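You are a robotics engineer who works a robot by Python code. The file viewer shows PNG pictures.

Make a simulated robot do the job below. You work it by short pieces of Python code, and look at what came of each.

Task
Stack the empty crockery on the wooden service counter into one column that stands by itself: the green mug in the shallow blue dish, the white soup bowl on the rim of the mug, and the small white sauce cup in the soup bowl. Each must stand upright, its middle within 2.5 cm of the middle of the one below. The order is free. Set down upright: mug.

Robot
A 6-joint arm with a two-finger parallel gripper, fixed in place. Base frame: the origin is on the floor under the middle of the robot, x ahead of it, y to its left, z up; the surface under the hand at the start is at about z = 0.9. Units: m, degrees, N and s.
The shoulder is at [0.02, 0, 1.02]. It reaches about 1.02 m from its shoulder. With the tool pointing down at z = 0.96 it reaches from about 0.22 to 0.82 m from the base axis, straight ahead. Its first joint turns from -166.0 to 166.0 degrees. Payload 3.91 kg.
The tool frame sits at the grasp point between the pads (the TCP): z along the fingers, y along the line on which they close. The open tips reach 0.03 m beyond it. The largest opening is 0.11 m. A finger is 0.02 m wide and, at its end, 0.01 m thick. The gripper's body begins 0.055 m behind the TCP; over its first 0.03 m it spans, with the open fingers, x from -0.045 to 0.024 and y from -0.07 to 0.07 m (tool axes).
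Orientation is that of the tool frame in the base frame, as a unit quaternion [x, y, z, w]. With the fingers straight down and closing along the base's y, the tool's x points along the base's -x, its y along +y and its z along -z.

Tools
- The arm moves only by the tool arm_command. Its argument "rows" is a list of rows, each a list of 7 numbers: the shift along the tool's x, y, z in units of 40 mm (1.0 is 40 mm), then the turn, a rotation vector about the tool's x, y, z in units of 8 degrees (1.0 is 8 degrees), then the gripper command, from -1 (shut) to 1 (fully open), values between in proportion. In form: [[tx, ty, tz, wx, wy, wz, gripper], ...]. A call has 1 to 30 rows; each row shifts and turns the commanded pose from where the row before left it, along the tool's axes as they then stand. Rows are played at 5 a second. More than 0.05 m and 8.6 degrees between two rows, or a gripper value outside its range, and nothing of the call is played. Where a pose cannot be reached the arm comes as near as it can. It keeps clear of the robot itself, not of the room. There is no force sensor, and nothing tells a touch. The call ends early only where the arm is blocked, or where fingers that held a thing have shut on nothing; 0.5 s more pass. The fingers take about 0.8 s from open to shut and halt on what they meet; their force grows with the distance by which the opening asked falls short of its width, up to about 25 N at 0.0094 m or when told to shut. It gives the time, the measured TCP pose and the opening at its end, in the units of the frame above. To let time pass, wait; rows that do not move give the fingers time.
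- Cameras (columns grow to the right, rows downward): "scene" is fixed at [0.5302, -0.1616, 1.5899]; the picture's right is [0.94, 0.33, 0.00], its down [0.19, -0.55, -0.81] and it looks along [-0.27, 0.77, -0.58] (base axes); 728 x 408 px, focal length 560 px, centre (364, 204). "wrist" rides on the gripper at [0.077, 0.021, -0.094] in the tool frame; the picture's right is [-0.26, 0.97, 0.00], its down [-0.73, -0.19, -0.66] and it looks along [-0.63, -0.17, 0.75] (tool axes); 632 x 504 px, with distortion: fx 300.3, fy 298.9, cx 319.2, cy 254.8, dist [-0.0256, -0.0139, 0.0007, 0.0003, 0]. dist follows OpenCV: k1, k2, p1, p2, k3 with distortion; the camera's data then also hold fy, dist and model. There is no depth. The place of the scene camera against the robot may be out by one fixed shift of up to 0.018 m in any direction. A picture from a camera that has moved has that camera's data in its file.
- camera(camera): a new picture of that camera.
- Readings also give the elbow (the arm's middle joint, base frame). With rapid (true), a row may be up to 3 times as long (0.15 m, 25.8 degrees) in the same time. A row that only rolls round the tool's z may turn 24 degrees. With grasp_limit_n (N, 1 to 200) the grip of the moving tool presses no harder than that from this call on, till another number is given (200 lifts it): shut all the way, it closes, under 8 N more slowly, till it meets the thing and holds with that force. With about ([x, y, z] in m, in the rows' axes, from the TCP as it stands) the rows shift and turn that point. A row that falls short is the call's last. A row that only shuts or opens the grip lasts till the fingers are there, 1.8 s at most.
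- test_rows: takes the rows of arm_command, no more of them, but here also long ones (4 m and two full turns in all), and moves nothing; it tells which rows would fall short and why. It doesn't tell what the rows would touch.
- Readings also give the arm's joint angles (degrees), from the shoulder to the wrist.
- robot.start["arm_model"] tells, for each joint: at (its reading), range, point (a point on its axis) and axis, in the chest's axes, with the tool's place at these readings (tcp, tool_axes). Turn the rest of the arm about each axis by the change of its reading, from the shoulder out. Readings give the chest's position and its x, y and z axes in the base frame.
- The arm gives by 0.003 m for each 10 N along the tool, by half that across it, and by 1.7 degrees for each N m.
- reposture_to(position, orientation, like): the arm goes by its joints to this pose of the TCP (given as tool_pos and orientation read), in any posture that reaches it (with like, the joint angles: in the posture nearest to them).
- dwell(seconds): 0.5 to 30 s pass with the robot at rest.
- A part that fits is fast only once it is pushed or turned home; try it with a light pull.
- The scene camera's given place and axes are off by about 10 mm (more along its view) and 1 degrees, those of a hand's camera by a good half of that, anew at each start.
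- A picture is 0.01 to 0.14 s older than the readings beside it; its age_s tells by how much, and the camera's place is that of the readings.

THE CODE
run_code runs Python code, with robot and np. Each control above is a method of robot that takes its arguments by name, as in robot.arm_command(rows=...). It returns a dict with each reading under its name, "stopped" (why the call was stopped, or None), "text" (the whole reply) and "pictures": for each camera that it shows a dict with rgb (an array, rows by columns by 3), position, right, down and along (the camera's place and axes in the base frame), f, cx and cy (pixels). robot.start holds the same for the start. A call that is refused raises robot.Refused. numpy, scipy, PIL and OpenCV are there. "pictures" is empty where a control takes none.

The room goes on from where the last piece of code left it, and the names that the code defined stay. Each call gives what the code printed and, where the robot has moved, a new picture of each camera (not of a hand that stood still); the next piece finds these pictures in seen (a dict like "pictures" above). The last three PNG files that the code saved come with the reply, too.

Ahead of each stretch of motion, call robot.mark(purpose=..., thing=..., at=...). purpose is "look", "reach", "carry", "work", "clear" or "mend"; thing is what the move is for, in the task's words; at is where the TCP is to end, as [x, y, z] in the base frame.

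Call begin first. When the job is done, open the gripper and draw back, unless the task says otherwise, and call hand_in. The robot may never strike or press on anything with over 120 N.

Request:
begin()

```text
The code runs in /workdir/runs/start0.
time: 0.0
tool_pos: [-0.0447, 0.4488, 1.2082]
orientation: [-0.001, 1.0, 0.001, 0.0]
width: 0.1098
joint angles: [-98.2, 11.2, 0.0, 77.9, -0.1, 90.8, 98.2]
elbow: [0.0109, 0.0524, 1.433]
chest position: [0.001, -0.0009, 1.0198]
chest axes: [[1.0, 0.0, 0.0], [0.0, 1.0, 0.0], [0.0, 0.0, 1.0]]
at 0 s; pictures: scene, wrist
```

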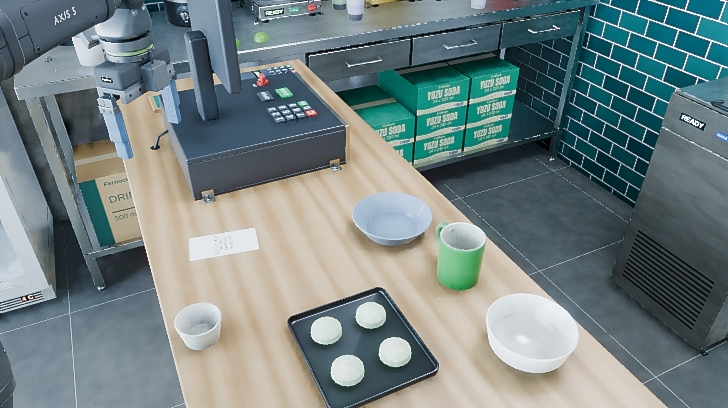

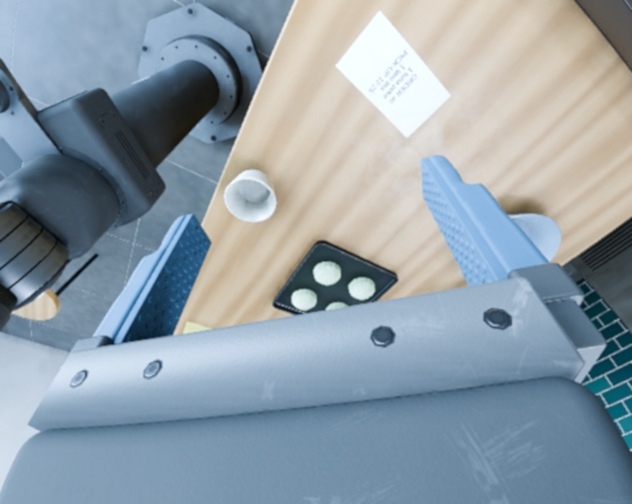

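```python
import cv2, json
from PIL import Image
s=robot.start
for k,v in s.items():
    if k!='pictures': print(k, v)
for c,p in s['pictures'].items():
    print(c,{k:v for k,v in p.items() if k!='rgb'})
sc=s['pictures']['scene']; wr=s['pictures']['wrist']
Image.fromarray(sc['rgb']).resize((1456,816),Image.LANCZOS).save('a.png')
Image.fromarray(sc['rgb'][170:390,330:600]).resize((1350,1100),Image.BICUBIC).save('b.png')
Image.fromarray(wr['rgb']).resize((1264,1008),Image.LANCZOS).save('c.png')
```

```text
stopped None
text time: 0.0
tool_pos: [-0.0447, 0.4488, 1.2082]
orientation: [-0.001, 1.0, 0.001, 0.0]
width: 0.1098
joint angles: [-98.2, 11.2, 0.0, 77.9, -0.1, 90.8, 98.2]
elbow: [0.0109, 0.0524, 1.433]
chest position: [0.001, -0.0009, 1.0198]
chest axes: [[1.0, 0.0, 0.0], [0.0, 1.0, 0.0], [0.0, 0.0, 1.0]]
time 0.0
tool_pos [-0.0447, 0.4488, 1.2082]
orientation [-0.001, 1.0, 0.001, 0.0]
width 0.1098
joint angles [-98.2, 11.2, 0.0, 77.9, -0.1, 90.8, 98.2]
elbow [0.0109, 0.0524, 1.433]
chest position [0.001, -0.0009, 1.0198]
chest axes [[1.0, 0.0, 0.0], [0.0, 1.0, 0.0], [0.0, 0.0, 1.0]]
arm_model {'at': [-98.21, 11.18, 0.0, 77.92, -0.05, 90.84, 98.16], 'range': [[-164.0, 164.0], [-84.0, 118.0], [0.0, 0.0], [2.0, 152.0], [-164.0, 164.0], [-115.0, 115.0], [-172.0, 172.0]], 'point': [[0.02, 0.0, -0.17], [0.02, 0.0, 0.0], [0.0165, 0.0242, 0.1236], [0.0126, 0.0515, 0.4178], [-0.0058, 0.1786, 0.3899], [-0.0446, 0.4478, 0.3942], [-0.0446, 0.4479, 0.3242]], 'axis': [[0.0, 0.0, -1.0], [-0.9897, -0.1429, 0.0], [0.0, 0.0, 0.0], [-0.9897, -0.1429, 0.0], [-0.1429, 0.9896, 0.0158], [-0.9897, -0.1429, -0.0009], [0.0007, 0.0012, -1.0]], 'slides': [False, False, False, False, False, False, False], 'tcp': [-0.0445, 0.448, 0.1892], 'tool_axes': [[-1.0, -0.0009, -0.0007], [-0.0009, 1.0, 0.0012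], [0.0007, 0.0012, -1.0]]}
scene {'position': array([ 0.5302, -0.1616,  1.5899]), 'right': array([0.944, 0.33 , 0.   ]), 'down': array([ 0.1923, -0.5501, -0.8127]), 'along': array([-0.2682,  0.7671, -0.5827]), 'f': 560.5, 'cx': 364.0, 'cy': 204.0, 'age_s': 0.072}
wrist {'position': array([-0.1204,  0.4694,  1.3031]), 'right': array([0.2572, 0.9663, 0.0017]), 'down': array([ 0.7298, -0.1954,  0.6551]), 'along': array([ 0.6334, -0.1673, -0.7556]), 'f': 300.3, 'cx': 319.2, 'cy': 254.8, 'fy': 298.9, 'dist': array([-0.0256, -0.0139,  0.0007,  0.0003,  0.    ]), 'model': 'radial', 'age_s': 0.054}
at 0 s; pictures: a.png, b.png, c.png
```

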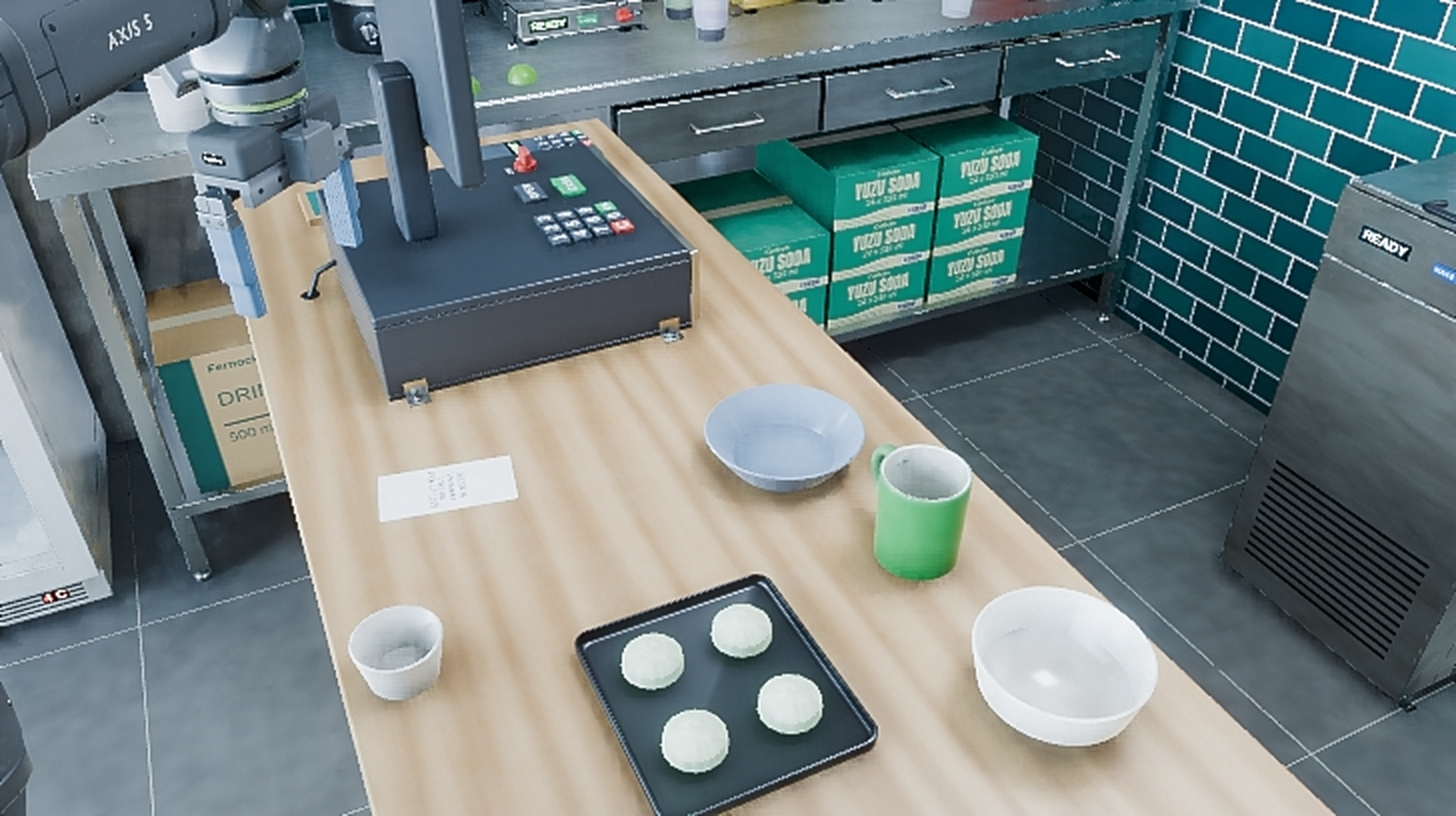

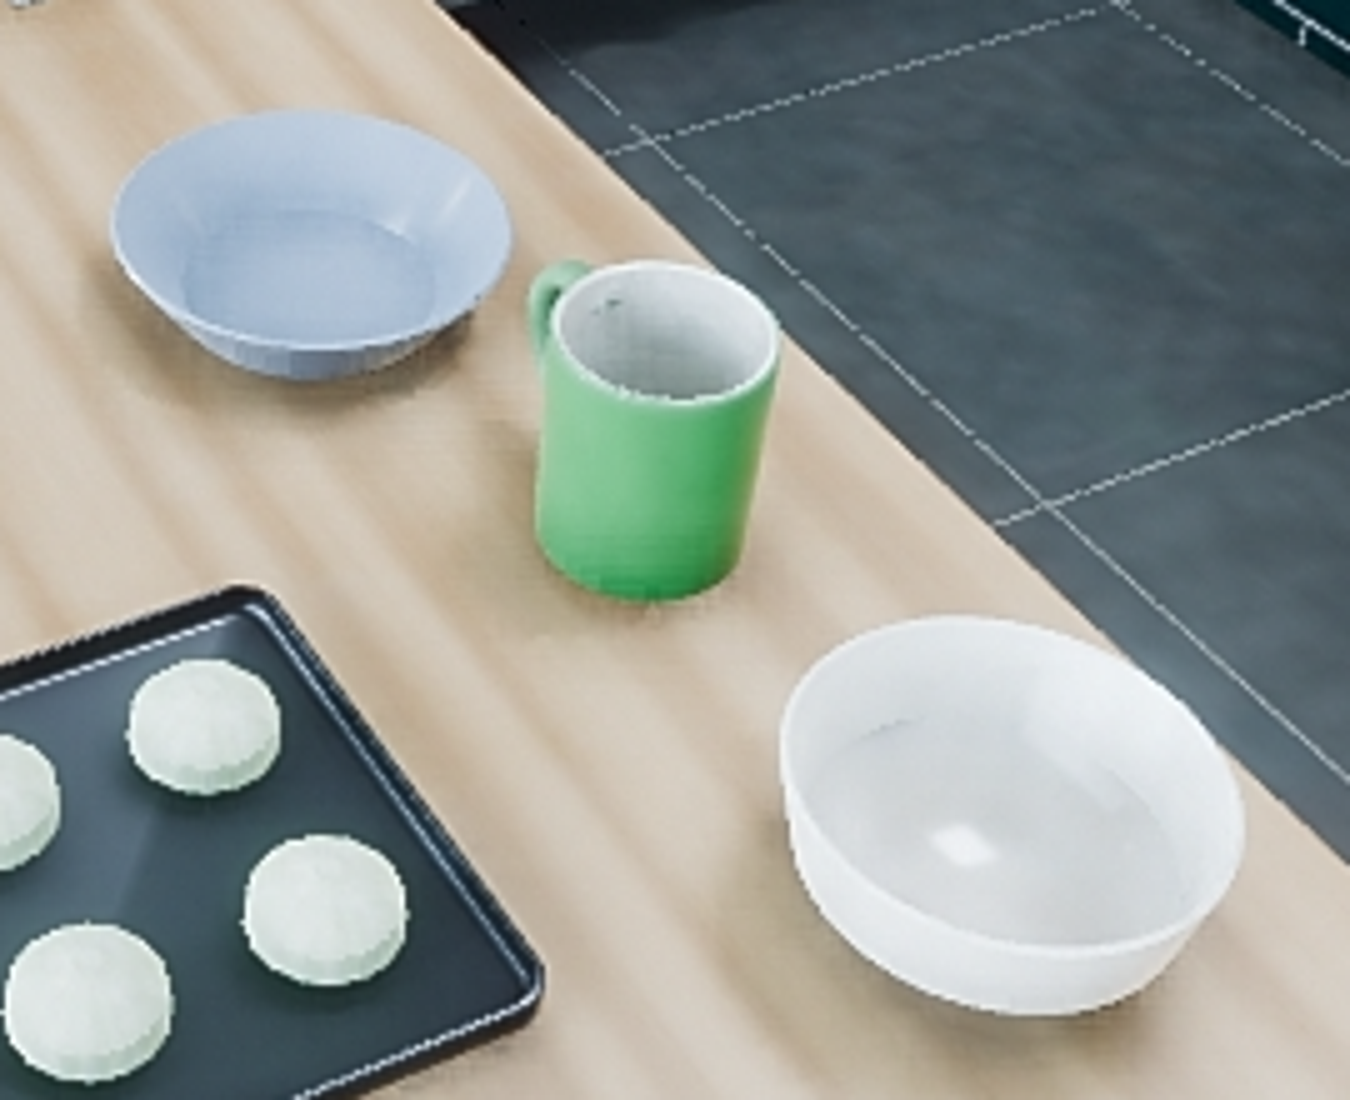

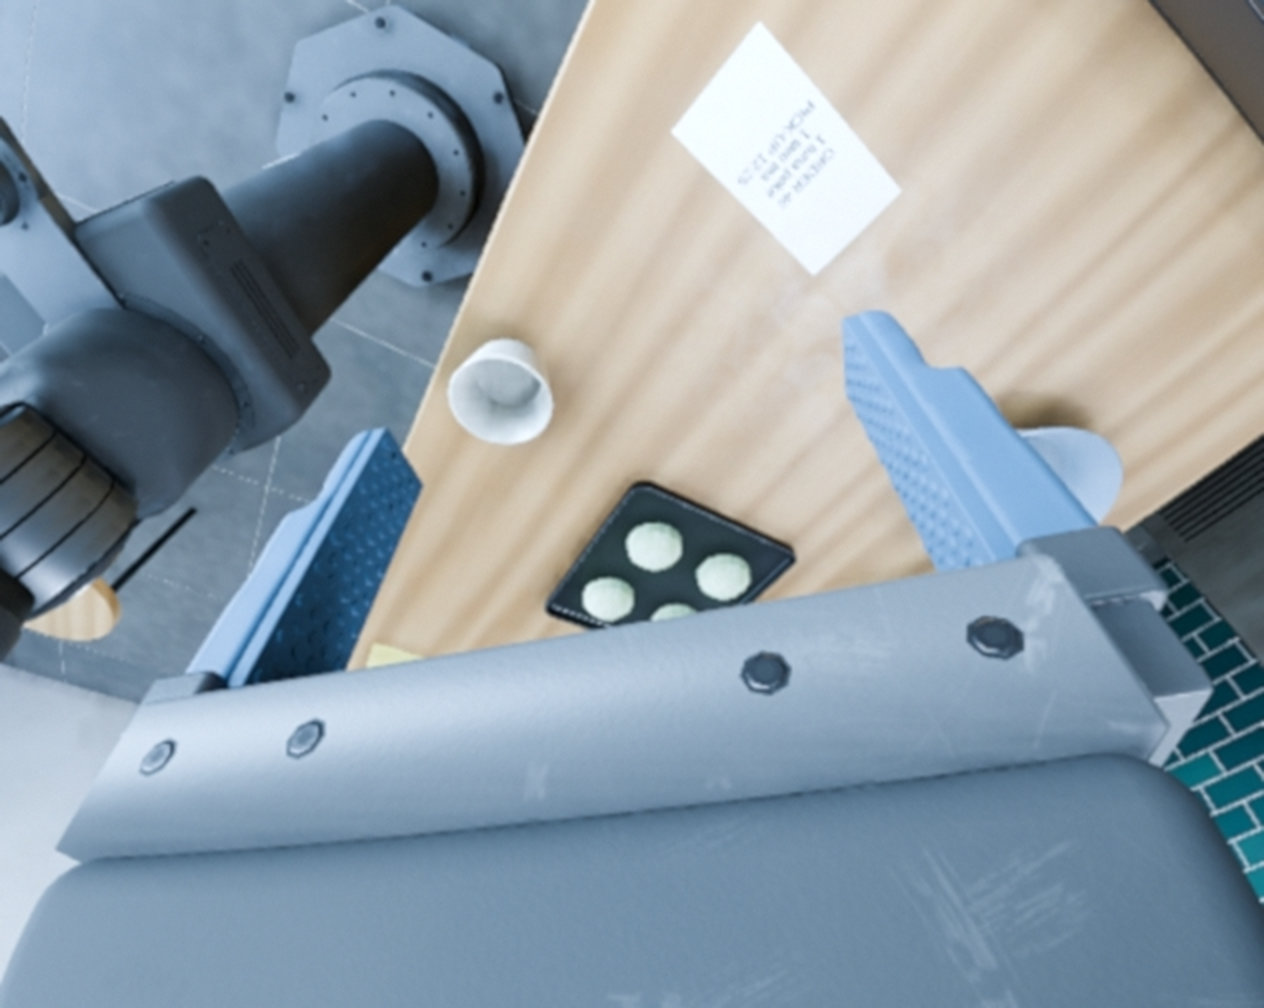

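```python
from scipy.spatial.transform import Rotation as Rot, Slerp
from scipy.optimize import least_squares
def Rm(c): return np.array([c['right'],c['down'],c['along']],float)
def Kof(c): return np.array([[c['f'],0,c['cx']],[0,c.get('fy',c['f']),c['cy']],[0,0,1.]])
def ray(c,uv):
    uv=np.array(uv,float).reshape(-1,1,2)
    n=cv2.undistortPoints(uv,Kof(c),np.array(c.get('dist',np.zeros(5)),float)).reshape(-1,2)
    d=np.c_[n,np.ones(len(n))]@Rm(c)
    return d/np.linalg.norm(d,axis=1,keepdims=True)
def onz(c,uv,z):
    d=ray(c,uv); p=np.array(c['position'])
    return p+d*((z-p[2])/d[:,2])[:,None]
def proj(c,P):
    P=np.array(P,float).reshape(-1,3)
    q=(P-np.array(c['position']))@Rm(c).T
    uv,_=cv2.projectPoints(q,np.zeros(3),np.zeros(3),Kof(c),np.array(c.get('dist',np.zeros(5)),float))
    return uv.reshape(-1,2)
def tri(obs):
    A=np.zeros((3,3));b=np.zeros(3);L=[]
    for c,uv in obs:
        d=ray(c,uv)[0];M=np.eye(3)-np.outer(d,d);A+=M;b+=M@np.array(c['position']);L.append((M,np.array(c['position'])))
    x=np.linalg.solve(A,b)
    return x,[float(np.linalg.norm(M@(x-p))) for M,p in L]
def crop(c,x0,y0,x1,y1,k,name,pts=None):
    im=cv2.resize(np.ascontiguousarray(c['rgb'][y0:y1,x0:x1]),None,fx=k,fy=k,interpolation=cv2.INTER_CUBIC)
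    if pts is not None:
        for P,col in pts:
            for u,v in P:
                cv2.circle(im,(int(round((u+.5-x0)*k-.5)),int(round((v+.5-y0)*k-.5))),1,col,-1)
    Image.fromarray(im).save(name)
pairs=[((189,238.5),(380,11)),((255,228),(450,95)),((259,249),(407,137)),((190.5,260.5),(335.5,65.5)),((288,319),(320,241)),((381,287),(397,277)),((326,328),(327,273)),((370.5,313),(362,288)),((347,368),(304,299))]
for a,b in pairs:
    print(tri([(sc,a),(wr,b)]), onz(sc,a,.9), onz(wr,b,.9))
crop(sc,160,215,280,365,7,'a.png')
crop(wr,210,0,470,320,4,'b.png')
crop(sc,80,40,200,170,8,'c.png')
```

```text
(array([-0.09160115,  0.53883071,  0.88038711]), [0.0071194238182832395, 0.007119423818283364]) [[-0.07070096  0.52555629  0.9       ]] [[-0.0975138   0.53049141  0.9       ]]
(array([0.01748359, 0.6146863 , 0.87809385]), [0.0057755378251973235, 0.005775537825197537]) [[0.03464998 0.59742591 0.9       ]] [[0.00668267 0.60245058 0.9       ]]
(array([0.05821101, 0.55523078, 0.88085953]), [0.005925827669190263, 0.005925827669190192]) [[0.07278172 0.54231969 0.9       ]] [[0.04603956 0.54677704 0.9       ]]
(array([-0.0505505 ,  0.47973116,  0.88276646]), [0.0086645880300842, 0.00866458803008424]) [[-0.03140293  0.47107948  0.9       ]] [[-0.05920835  0.47327987  0.9       ]]
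(array([0.19668544, 0.39423565, 0.8967744 ]), [0.00792641603337628, 0.007926416033376198]) [[0.20179905 0.39946302 0.9       ]] [[0.18756825 0.38953191 0.9       ]]
(array([0.32023388, 0.51441053, 0.89757304]), [0.007251992788769359, 0.007251992788769215]) [[0.32305499 0.521041   0.9       ]] [[0.31005636 0.50872326 0.9       ]]
(array([0.26699356, 0.38902806, 0.90583208]), [0.007968718449543664, 0.007968718449543562]) [[0.26812    0.40211158 0.9       ]] [[0.26515343 0.38260339 0.9       ]]
(array([0.3245861 , 0.44418182, 0.90522004]), [0.006845392612707576, 0.006845392612707563]) [[0.32543485 0.45677558 0.9       ]] [[0.32321769 0.43915294 0.9       ]]
(array([0.32600861, 0.32672813, 0.90655682]), [0.008185714985367252, 0.008185714985367106]) [[0.3279239  0.33965115 0.9       ]] [[0.32525716 0.31939878 0.9       ]]
at 0 s; pictures: a.png, b.png, c.png
```

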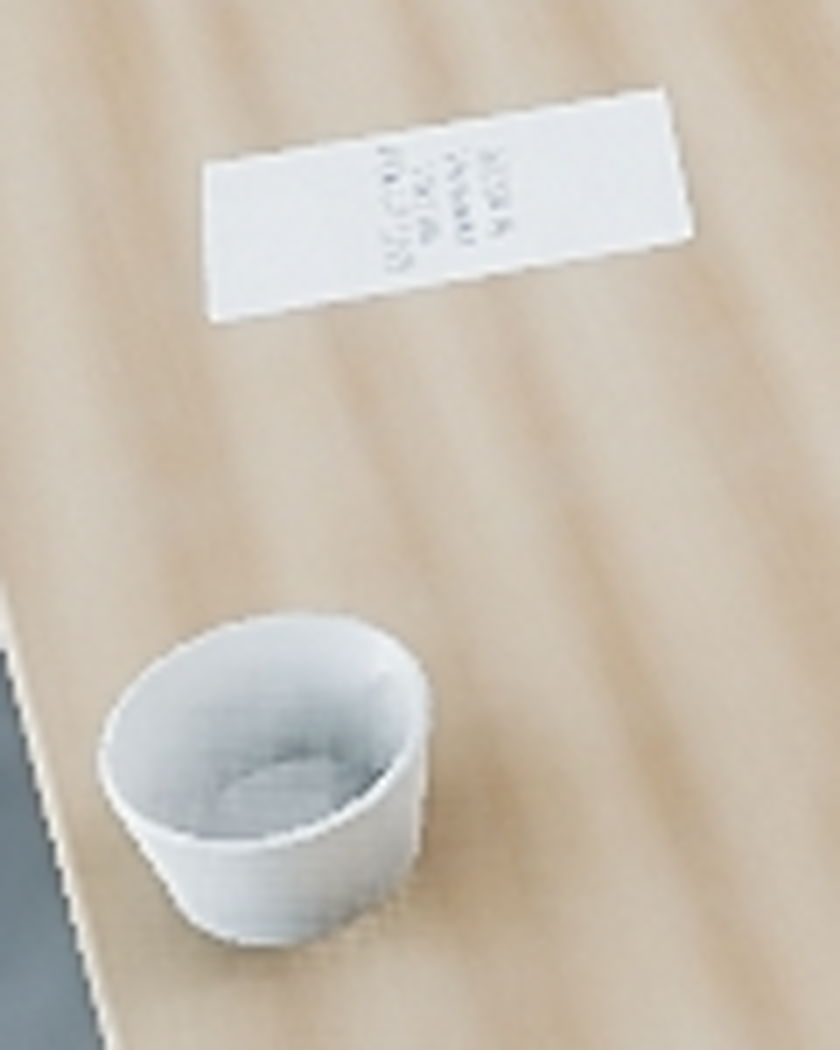

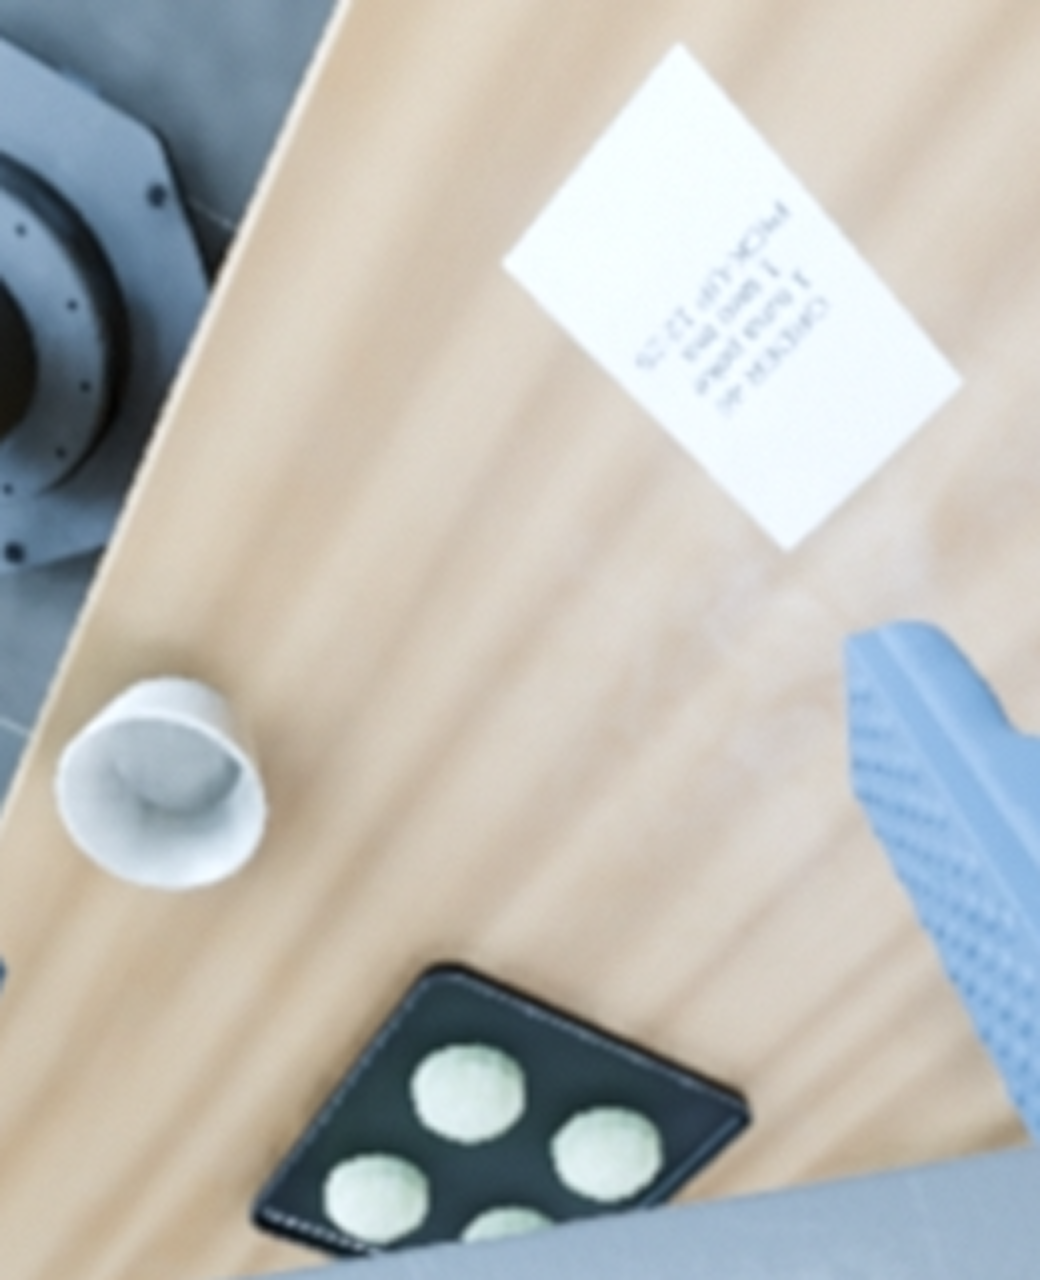

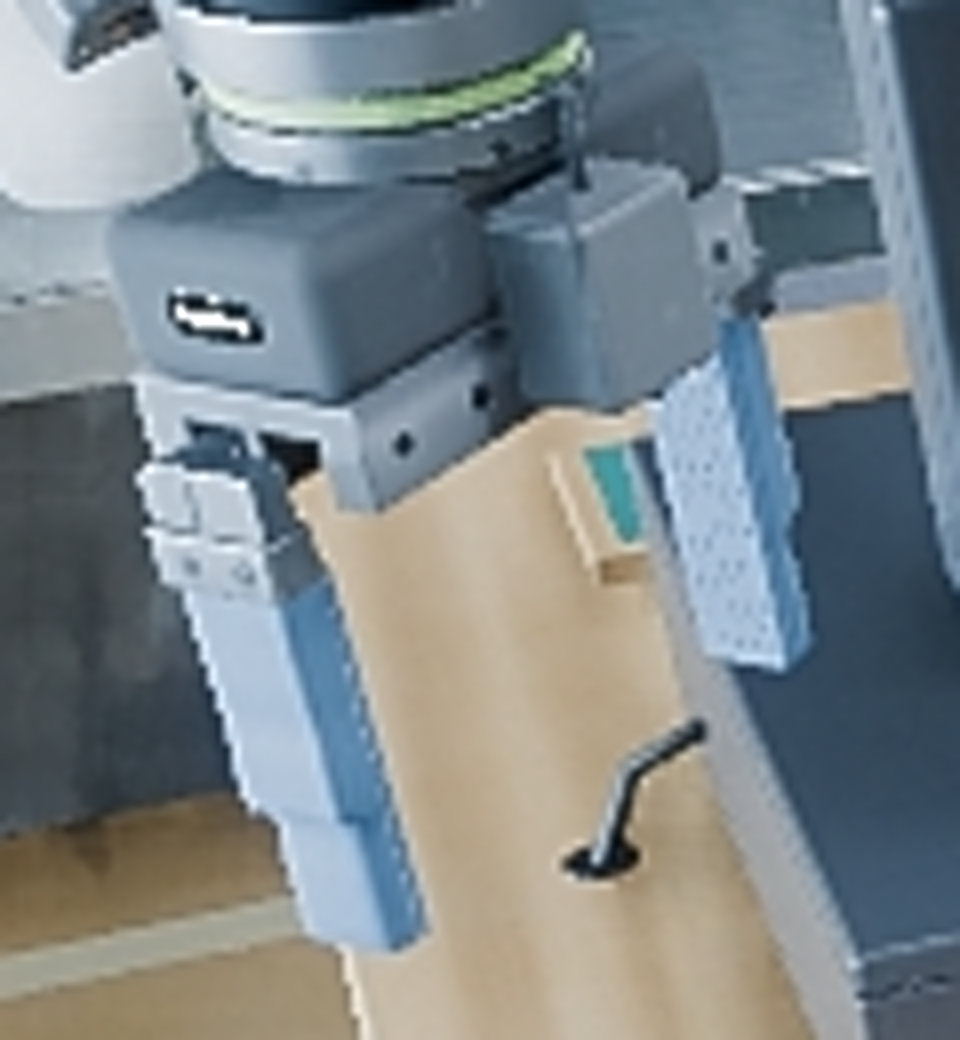

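```python
def TR(r): return np.array(r['tool_pos'],float),Rot.from_quat(r['orientation']).as_matrix()
p0,R0=TR(s)
tips=np.array([[sx*.01,sy*yy,.03] for sy in(-1,1) for yy in (.0549,.0649) for sx in(-1,1)])
W=p0+tips@R0.T
print(np.c_[tips,proj(sc,W),proj(wr,W)].round(3))
crop(sc,80,40,200,170,8,'a.png',[(proj(sc,W),(255,0,0))])
def circ(x,y,z,r,n=72):
    t=np.linspace(0,2*np.pi,n,endpoint=False); return np.c_[x+r*np.cos(t),y+r*np.sin(t),np.full(n,z)]
crop(wr,100,0,520,300,3,'b.png',[(proj(wr,W),(255,0,0)),(proj(wr,circ(0.02,0,0,.25)),(255,0,0)),(proj(wr,[[0.02,0,0]]),(0,255,0))])
def un(P,x0,y0,k): return (np.array(P,float)+.5)/k-.5+[x0,y0]
def fitc(c,uv,z):
    P=onz(c,uv,z)[:,:2]
    r=least_squares(lambda q:np.linalg.norm(P-q[:2],axis=1)-q[2],[*P.mean(0),.05])
    return r.x.round(4),np.abs(r.fun).max().round(4)
dish_rim=un([(110,228),(513,232),(310,110),(320,350),(160,155),(450,147),(170,313),(460,311)],330,170,5)
mug_rim=un([(551,325),(780,335),(655,260),(680,405),(585,275),(745,287),(590,378),(755,383)],330,170,5)
mug_base=un([(645,602),(536,525),(560,568),(600,592),(700,592),(735,563)],330,170,5)
bowl_rim=un([(780,755),(1245,820),(965,616),(1060,955),(850,642),(1150,677),(860,880),(1190,918)],330,170,5)
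cup_rim=un([(99,762),(432,712),(305,613),(230,850),(180,648),(390,638),(350,808),(135,822)],160,215,7)
for z in (.89,.9): print('mugbase',z,fitc(sc,mug_base,z))
for n,P in [('dish',dish_rim),('mug',mug_rim),('bowl',bowl_rim),('cup',cup_rim)]:
    for z in (.92,.94,.96,.98,1.0,1.02): print(n,z,fitc(sc,P,z))
```

```text
[[-1.00000e-02 -5.50000e-02  3.00000e-02  1.24190e+02  1.49462e+02
   2.24576e+02  2.46453e+02]
 [ 1.00000e-02 -5.50000e-02  3.00000e-02  1.12876e+02  1.47211e+02
   2.06311e+02  2.16601e+02]
 [-1.00000e-02 -6.50000e-02  3.00000e-02  1.19650e+02  1.52767e+02
   2.07964e+02  2.50126e+02]
 [ 1.00000e-02 -6.50000e-02  3.00000e-02  1.08260e+02  1.50473e+02
   1.88594e+02  2.20956e+02]
 [-1.00000e-02  5.50000e-02  3.00000e-02  1.68962e+02  1.16873e+02
   4.34370e+02  2.00669e+02]
 [ 1.00000e-02  5.50000e-02  3.00000e-02  1.58435e+02  1.15023e+02
   4.33434e+02  1.62265e+02]
 [-1.00000e-02  6.50000e-02  3.00000e-02  1.72628e+02  1.14205e+02
   4.55929e+02  1.96033e+02]
 [ 1.00000e-02  6.50000e-02  3.00000e-02  1.62168e+02  1.12385e+02
   4.57007e+02  1.56801e+02]]
mugbase 0.89 (array([0.4418, 0.6048, 0.0368]), np.float64(0.0004))
mugbase 0.9 (array([0.4431, 0.5939, 0.0363]), np.float64(0.0004))
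dish 0.92 (array([0.2863, 0.7052, 0.0796]), np.float64(0.0024))
dish 0.94 (array([0.2936, 0.6793, 0.0772]), np.float64(0.0023))
dish 0.96 (array([0.3009, 0.6535, 0.0749]), np.float64(0.0022))
dish 0.98 (array([0.3082, 0.6276, 0.0725]), np.float64(0.0022))
dish 1.0 (array([0.3155, 0.6017, 0.0701]), np.float64(0.0021))
dish 1.02 (array([0.3227, 0.5758, 0.0677]), np.float64(0.002))
mug 0.92 (array([0.433 , 0.6851, 0.0433]), np.float64(0.0008))
mug 0.94 (array([0.4359, 0.6598, 0.042 ]), np.float64(0.0008))
mug 0.96 (array([0.4388, 0.6346, 0.0407]), np.float64(0.0008))
mug 0.98 (array([0.4417, 0.6093, 0.0394]), np.float64(0.0007))
mug 1.0 (array([0.4446, 0.584 , 0.0381]), np.float64(0.0007))
mug 1.02 (array([0.4475, 0.5587, 0.0368]), np.float64(0.0007))
bowl 0.92 (array([0.5789, 0.4996, 0.0704]), np.float64(0.001))
bowl 0.94 (array([0.5775, 0.4799, 0.0683]), np.float64(0.001))
bowl 0.96 (array([0.576 , 0.4601, 0.0662]), np.float64(0.0009))
bowl 0.98 (array([0.5746, 0.4404, 0.0641]), np.float64(0.0009))
bowl 1.0 (array([0.5731, 0.4206, 0.062 ]), np.float64(0.0009))
bowl 1.02 (array([0.5717, 0.4009, 0.0599]), np.float64(0.0009))
cup 0.92 (array([0.0743, 0.3367, 0.036 ]), np.float64(0.0014))
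cup 0.94 (array([0.0879, 0.3218, 0.0349]), np.float64(0.0013))
cup 0.96 (array([0.1015, 0.3069, 0.0338]), np.float64(0.0013))
cup 0.98 (array([0.1151, 0.292 , 0.0328]), np.float64(0.0013))
cup 1.0 (array([0.1287, 0.2772, 0.0317]), np.float64(0.0012))
cup 1.02 (array([0.1424, 0.2623, 0.0306]), np.float64(0.0012))
at 0 s; pictures: a.png, b.png
```

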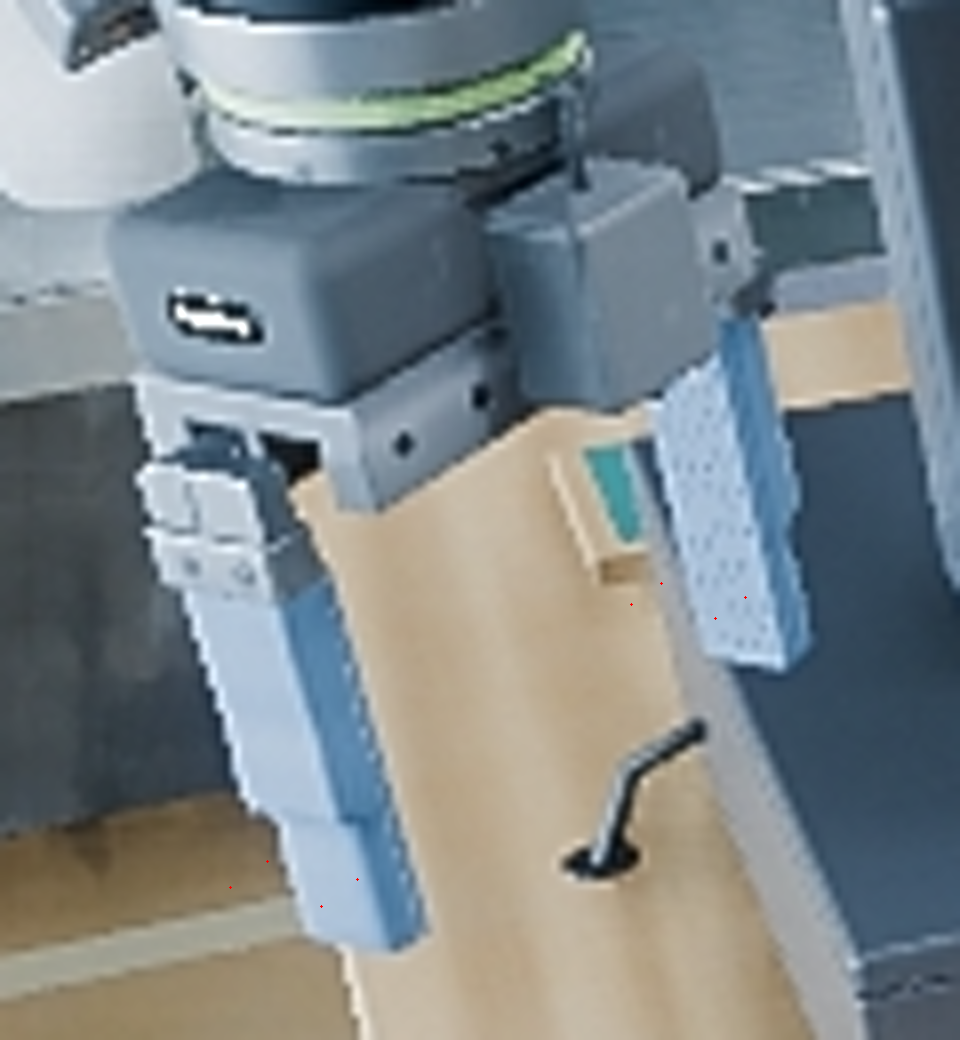

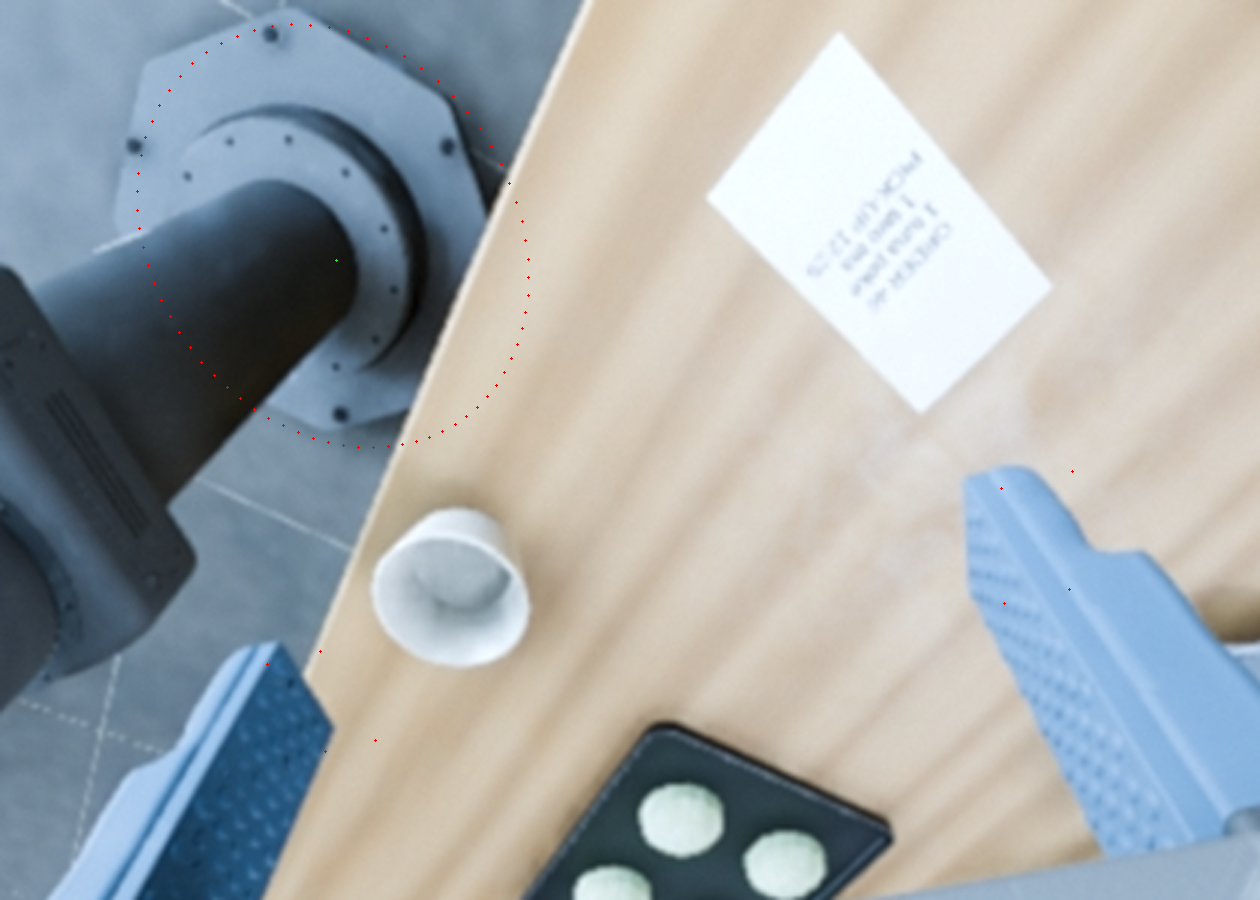

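```python
# nominal wrist mount
Rw0=Rm(wr)@R0; pw0=R0.T@(wr['position']-p0)
U,_,Vt=np.linalg.svd(Rw0); Rw0=U@Vt
U,_,Vt=np.linalg.svd(Rm(sc)); Rs0=U@Vt; ps0=np.array(sc['position'])
print(Rw0,pw0)
V={}
def addview(n,r,pics):
    p,R=TR(r)
    for k,c in pics.items(): V[k[0]+str(n)]=dict(kind=k,pic=c,p=p,R=R,w=r['width'])
addview(0,s,s['pictures'])
PAR={'sc':np.zeros(6),'wr':np.zeros(6),'zt':np.array([.9])}
def cam(v,P=None):
    P=P or PAR; v=V[v]; c=dict(v['pic'])
    d=P['sc'] if v['kind']=='scene' else P['wr']
    U,_,Vt=np.linalg.svd(Rm(c)); Rn=U@Vt
    R=Rot.from_rotvec(d[3:]).as_matrix()@Rn
    c['position']=np.array(c['position'])+d[:3]@Rn
    c['right'],c['down'],c['along']=R
    return c
def path_rows(way,p,R,g0,vmax=.03,wmax=6.,ease=(True,True),n=None):
    # way: list of (pos,R,grip); smooth corner-cut polyline
    P=[np.array(p,float)]+[np.array(w[0],float) for w in way]; Rs=[R]+[w[1] for w in way]; G=[g0]+[w[2] for w in way]
    L=[max(np.linalg.norm(P[i+1]-P[i])/vmax,np.degrees(Rot.from_matrix(Rs[i].T@Rs[i+1]).magnitude())/wmax,1e-3) for i in range(len(way))]
    S=np.r_[0,np.cumsum(L)]
    n=n or int(np.ceil(S[-1]+sum(ease)*1.0))
    w=np.ones(n)
    if n>=3:
        if ease[0]: w[0]*=.35; w[1]*=.75
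        if ease[1]: w[-1]*=.3; w[-2]*=.7
    u=np.cumsum(w)/w.sum()*S[-1]; u[-1]=S[-1]
    sl=Slerp(S,Rot.from_matrix(Rs)); P=np.array(P)
    def at(t): return np.array([np.interp(t,S,P[:,k]) for k in range(3)])
    rows=[];pp,RR=P[0],R
    for t in u:
        h=min(1.2,t,S[-1]-t)
        q=np.mean([at(x) for x in np.linspace(t-h,t+h,9)],0); Q=sl(min(t,S[-1])).as_matrix()
        rows.append([*(RR.T@(q-pp)/.04),*(np.degrees(Rot.from_matrix(RR.T@Q).as_rotvec())/8),float(np.interp(t,S,G))])
        pp,RR=q,Q
    return [[float(x) for x in r] for r in rows]
RD=np.diag([-1.,1,-1])
def Ryaw(a): return Rot.from_euler('z',a,degrees=True).as_matrix()@RD
def gw(w): return float(np.clip(w/.11*2-1,-1,1))
print('handle',onz(sc,un([(565,262),(535,290)],330,170,5),.97))
print('register',onz(sc,[(346,163),(195,200)],.9),onz(sc,[(210,118)],1.0),[onz(sc,[(236,93)],z) for z in (1.1,1.15,1.2)])
rows=path_rows([([.43,.585,1.08],Ryaw(-50),1)],p0,R0,1)
print(len(rows),robot.test_rows(rows=rows)['text'])
def simw(p,R):
    c=dict(wr); c['position']=np.array(p)+R@pw0; c['right'],c['down'],c['along']=Rw0@R.T; return c
for p,a in [([.2,.53,1.19],-30),([.24,.56,1.17],-40),([.26,.58,1.16],-50),([.33,.58,1.13],-50),([.43,.585,1.08],-50)]:
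    print(p,a,proj(simw(p,Ryaw(a)),[[.285,.675,.935],[.435,.585,.99],[.57,.46,.95]]).round())
```

```text
[[-2.59156518e-01  9.65835306e-01  2.46755567e-04]
 [-7.29443755e-01 -1.95559592e-01 -6.55490850e-01]
 [-6.33047950e-01 -1.70054721e-01  7.55203075e-01]] [ 0.07565846  0.02094112 -0.09485846]
handle [[0.39819056 0.64861946 0.97      ]
 [0.39170451 0.62888325 0.97      ]]
register [[ 0.11806469  0.88889228  0.9       ]
 [-0.13255814  0.64145978  0.9       ]] [[-0.18730026  0.81834093  1.        ]] [array([[-0.07598132,  0.76844884,  1.1       ]]), array([[-0.01411346,  0.67352653,  1.15      ]]), array([[0.0477544 , 0.57860421, 1.2       ]])]
20 every row is in reach
[0.2, 0.53, 1.19] -30 [[483.  51.]
 [489. 224.]
 [444. 299.]]
[0.24, 0.56, 1.17] -40 [[436.  19.]
 [481. 207.]
 [455. 292.]]
[0.26, 0.58, 1.16] -50 [[394.   8.]
 [480. 193.]
 [475. 282.]]
[0.33, 0.58, 1.13] -50 [[318. -42.]
 [432. 180.]
 [445. 283.]]
[0.43, 0.585, 1.08] -50 [[ 150. -113.]
 [ 325.  161.]
 [ 385.  292.]]
at 0 s; pictures: scene, wrist
```

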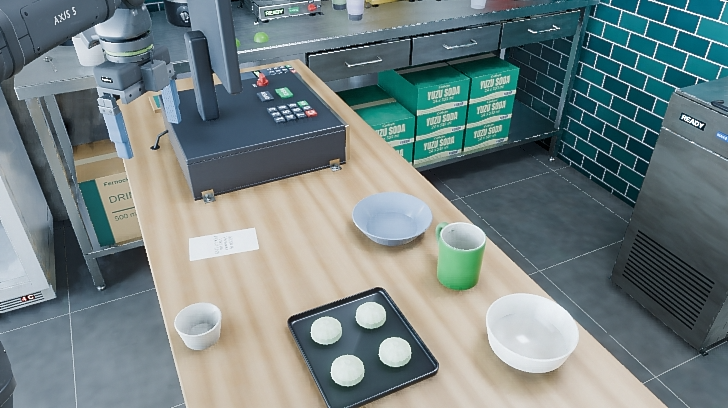

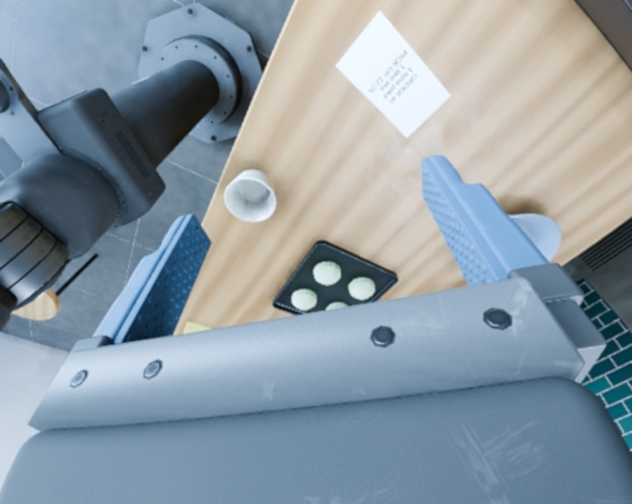

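```python
CMD=dict(p=p0.copy(),R=R0.copy(),g=1.)
def go(way,vmax=.035,wmax=6.,ease=(True,True),n=None,**kw):
    global last
    rows=path_rows(way,CMD['p'],CMD['R'],CMD['g'],vmax,wmax,ease,n)
    assert len(rows)<=30,len(rows)
    t=robot.test_rows(rows=rows)['text']
    if 'every row is in reach' not in t:
        print('NOT MOVED',t); return None
    r=robot.arm_command(rows=rows,**kw); last=r
    CMD.update(p=np.array(way[-1][0],float),R=way[-1][1],g=way[-1][2])
    p,R=TR(r)
    print(len(rows),'rows;',r['text'],'\nstopped',r['stopped'],'err mm',((p-CMD['p'])*1e3).round(1),'deg',np.degrees(Rot.from_matrix(R@CMD['R'].T).as_rotvec()).round(2))
    return r
robot.mark(purpose='reach',thing='green mug',at=[.435,.585,.97])
r=go([([.22,.54,1.17],Ryaw(-22),1)])
```

```text
11 rows; time: 2.6
tool_pos: [0.2191, 0.5377, 1.1713]
orientation: [0.193, 0.981, 0.0, 0.001]
width: 0.1098
joint angles: [-69.7, 28.4, 0.0, 61.3, -0.1, 90.3, 91.9]
elbow: [0.0793, 0.1622, 1.4033]
joints allow a turn about the tool's z of: [80.0, -260.0]
chest position: [0.001, -0.0009, 1.0198]
chest axes: [[1.0, 0.0, 0.0], [0.0, 1.0, 0.0], [0.0, 0.0, 1.0]] 
stopped None err mm [-0.9 -2.3  1.3] deg [-0.02 -0.11 -0.26]
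at 3 s; pictures: scene, wrist
```

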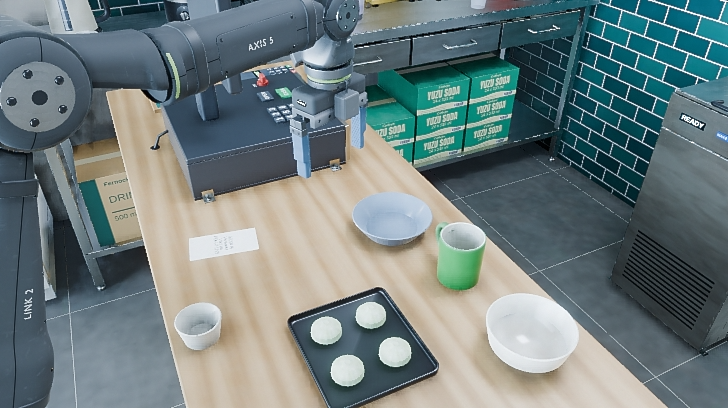

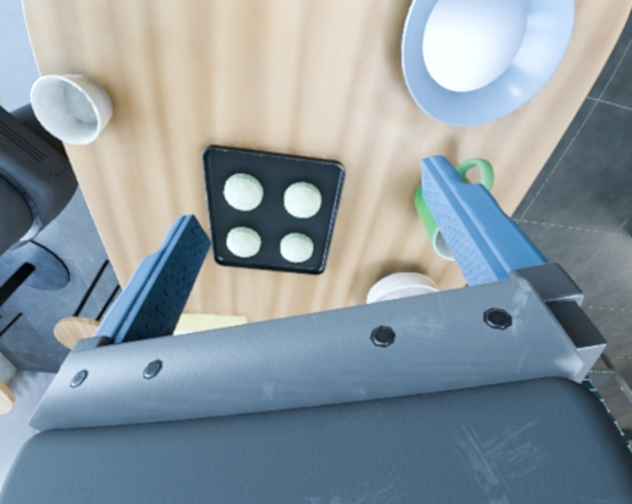

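```python
def snap(n):
    a=robot.camera(camera='wrist'); b=robot.camera(camera='scene')
    print(a['text'])
    rr=a if 'tool_pos' in a else last
    addview(n,rr,{**a['pictures'],**b['pictures']})
    c=a['pictures']['wrist']; p,R=TR(rr); print(R.T@(c['position']-p))
snap(1)
s1=V['s1']['pic'];w1=V['w1']['pic']
crop(s1,280,80,380,190,10,'a.png')
crop(w1,190,130,360,290,7,'b.png')
crop(s1,275,275,450,408,7,'c.png')
```

```text
taken
[ 0.0770741   0.02168308 -0.09374309]
at 3 s; pictures: a.png, b.png, c.png
```

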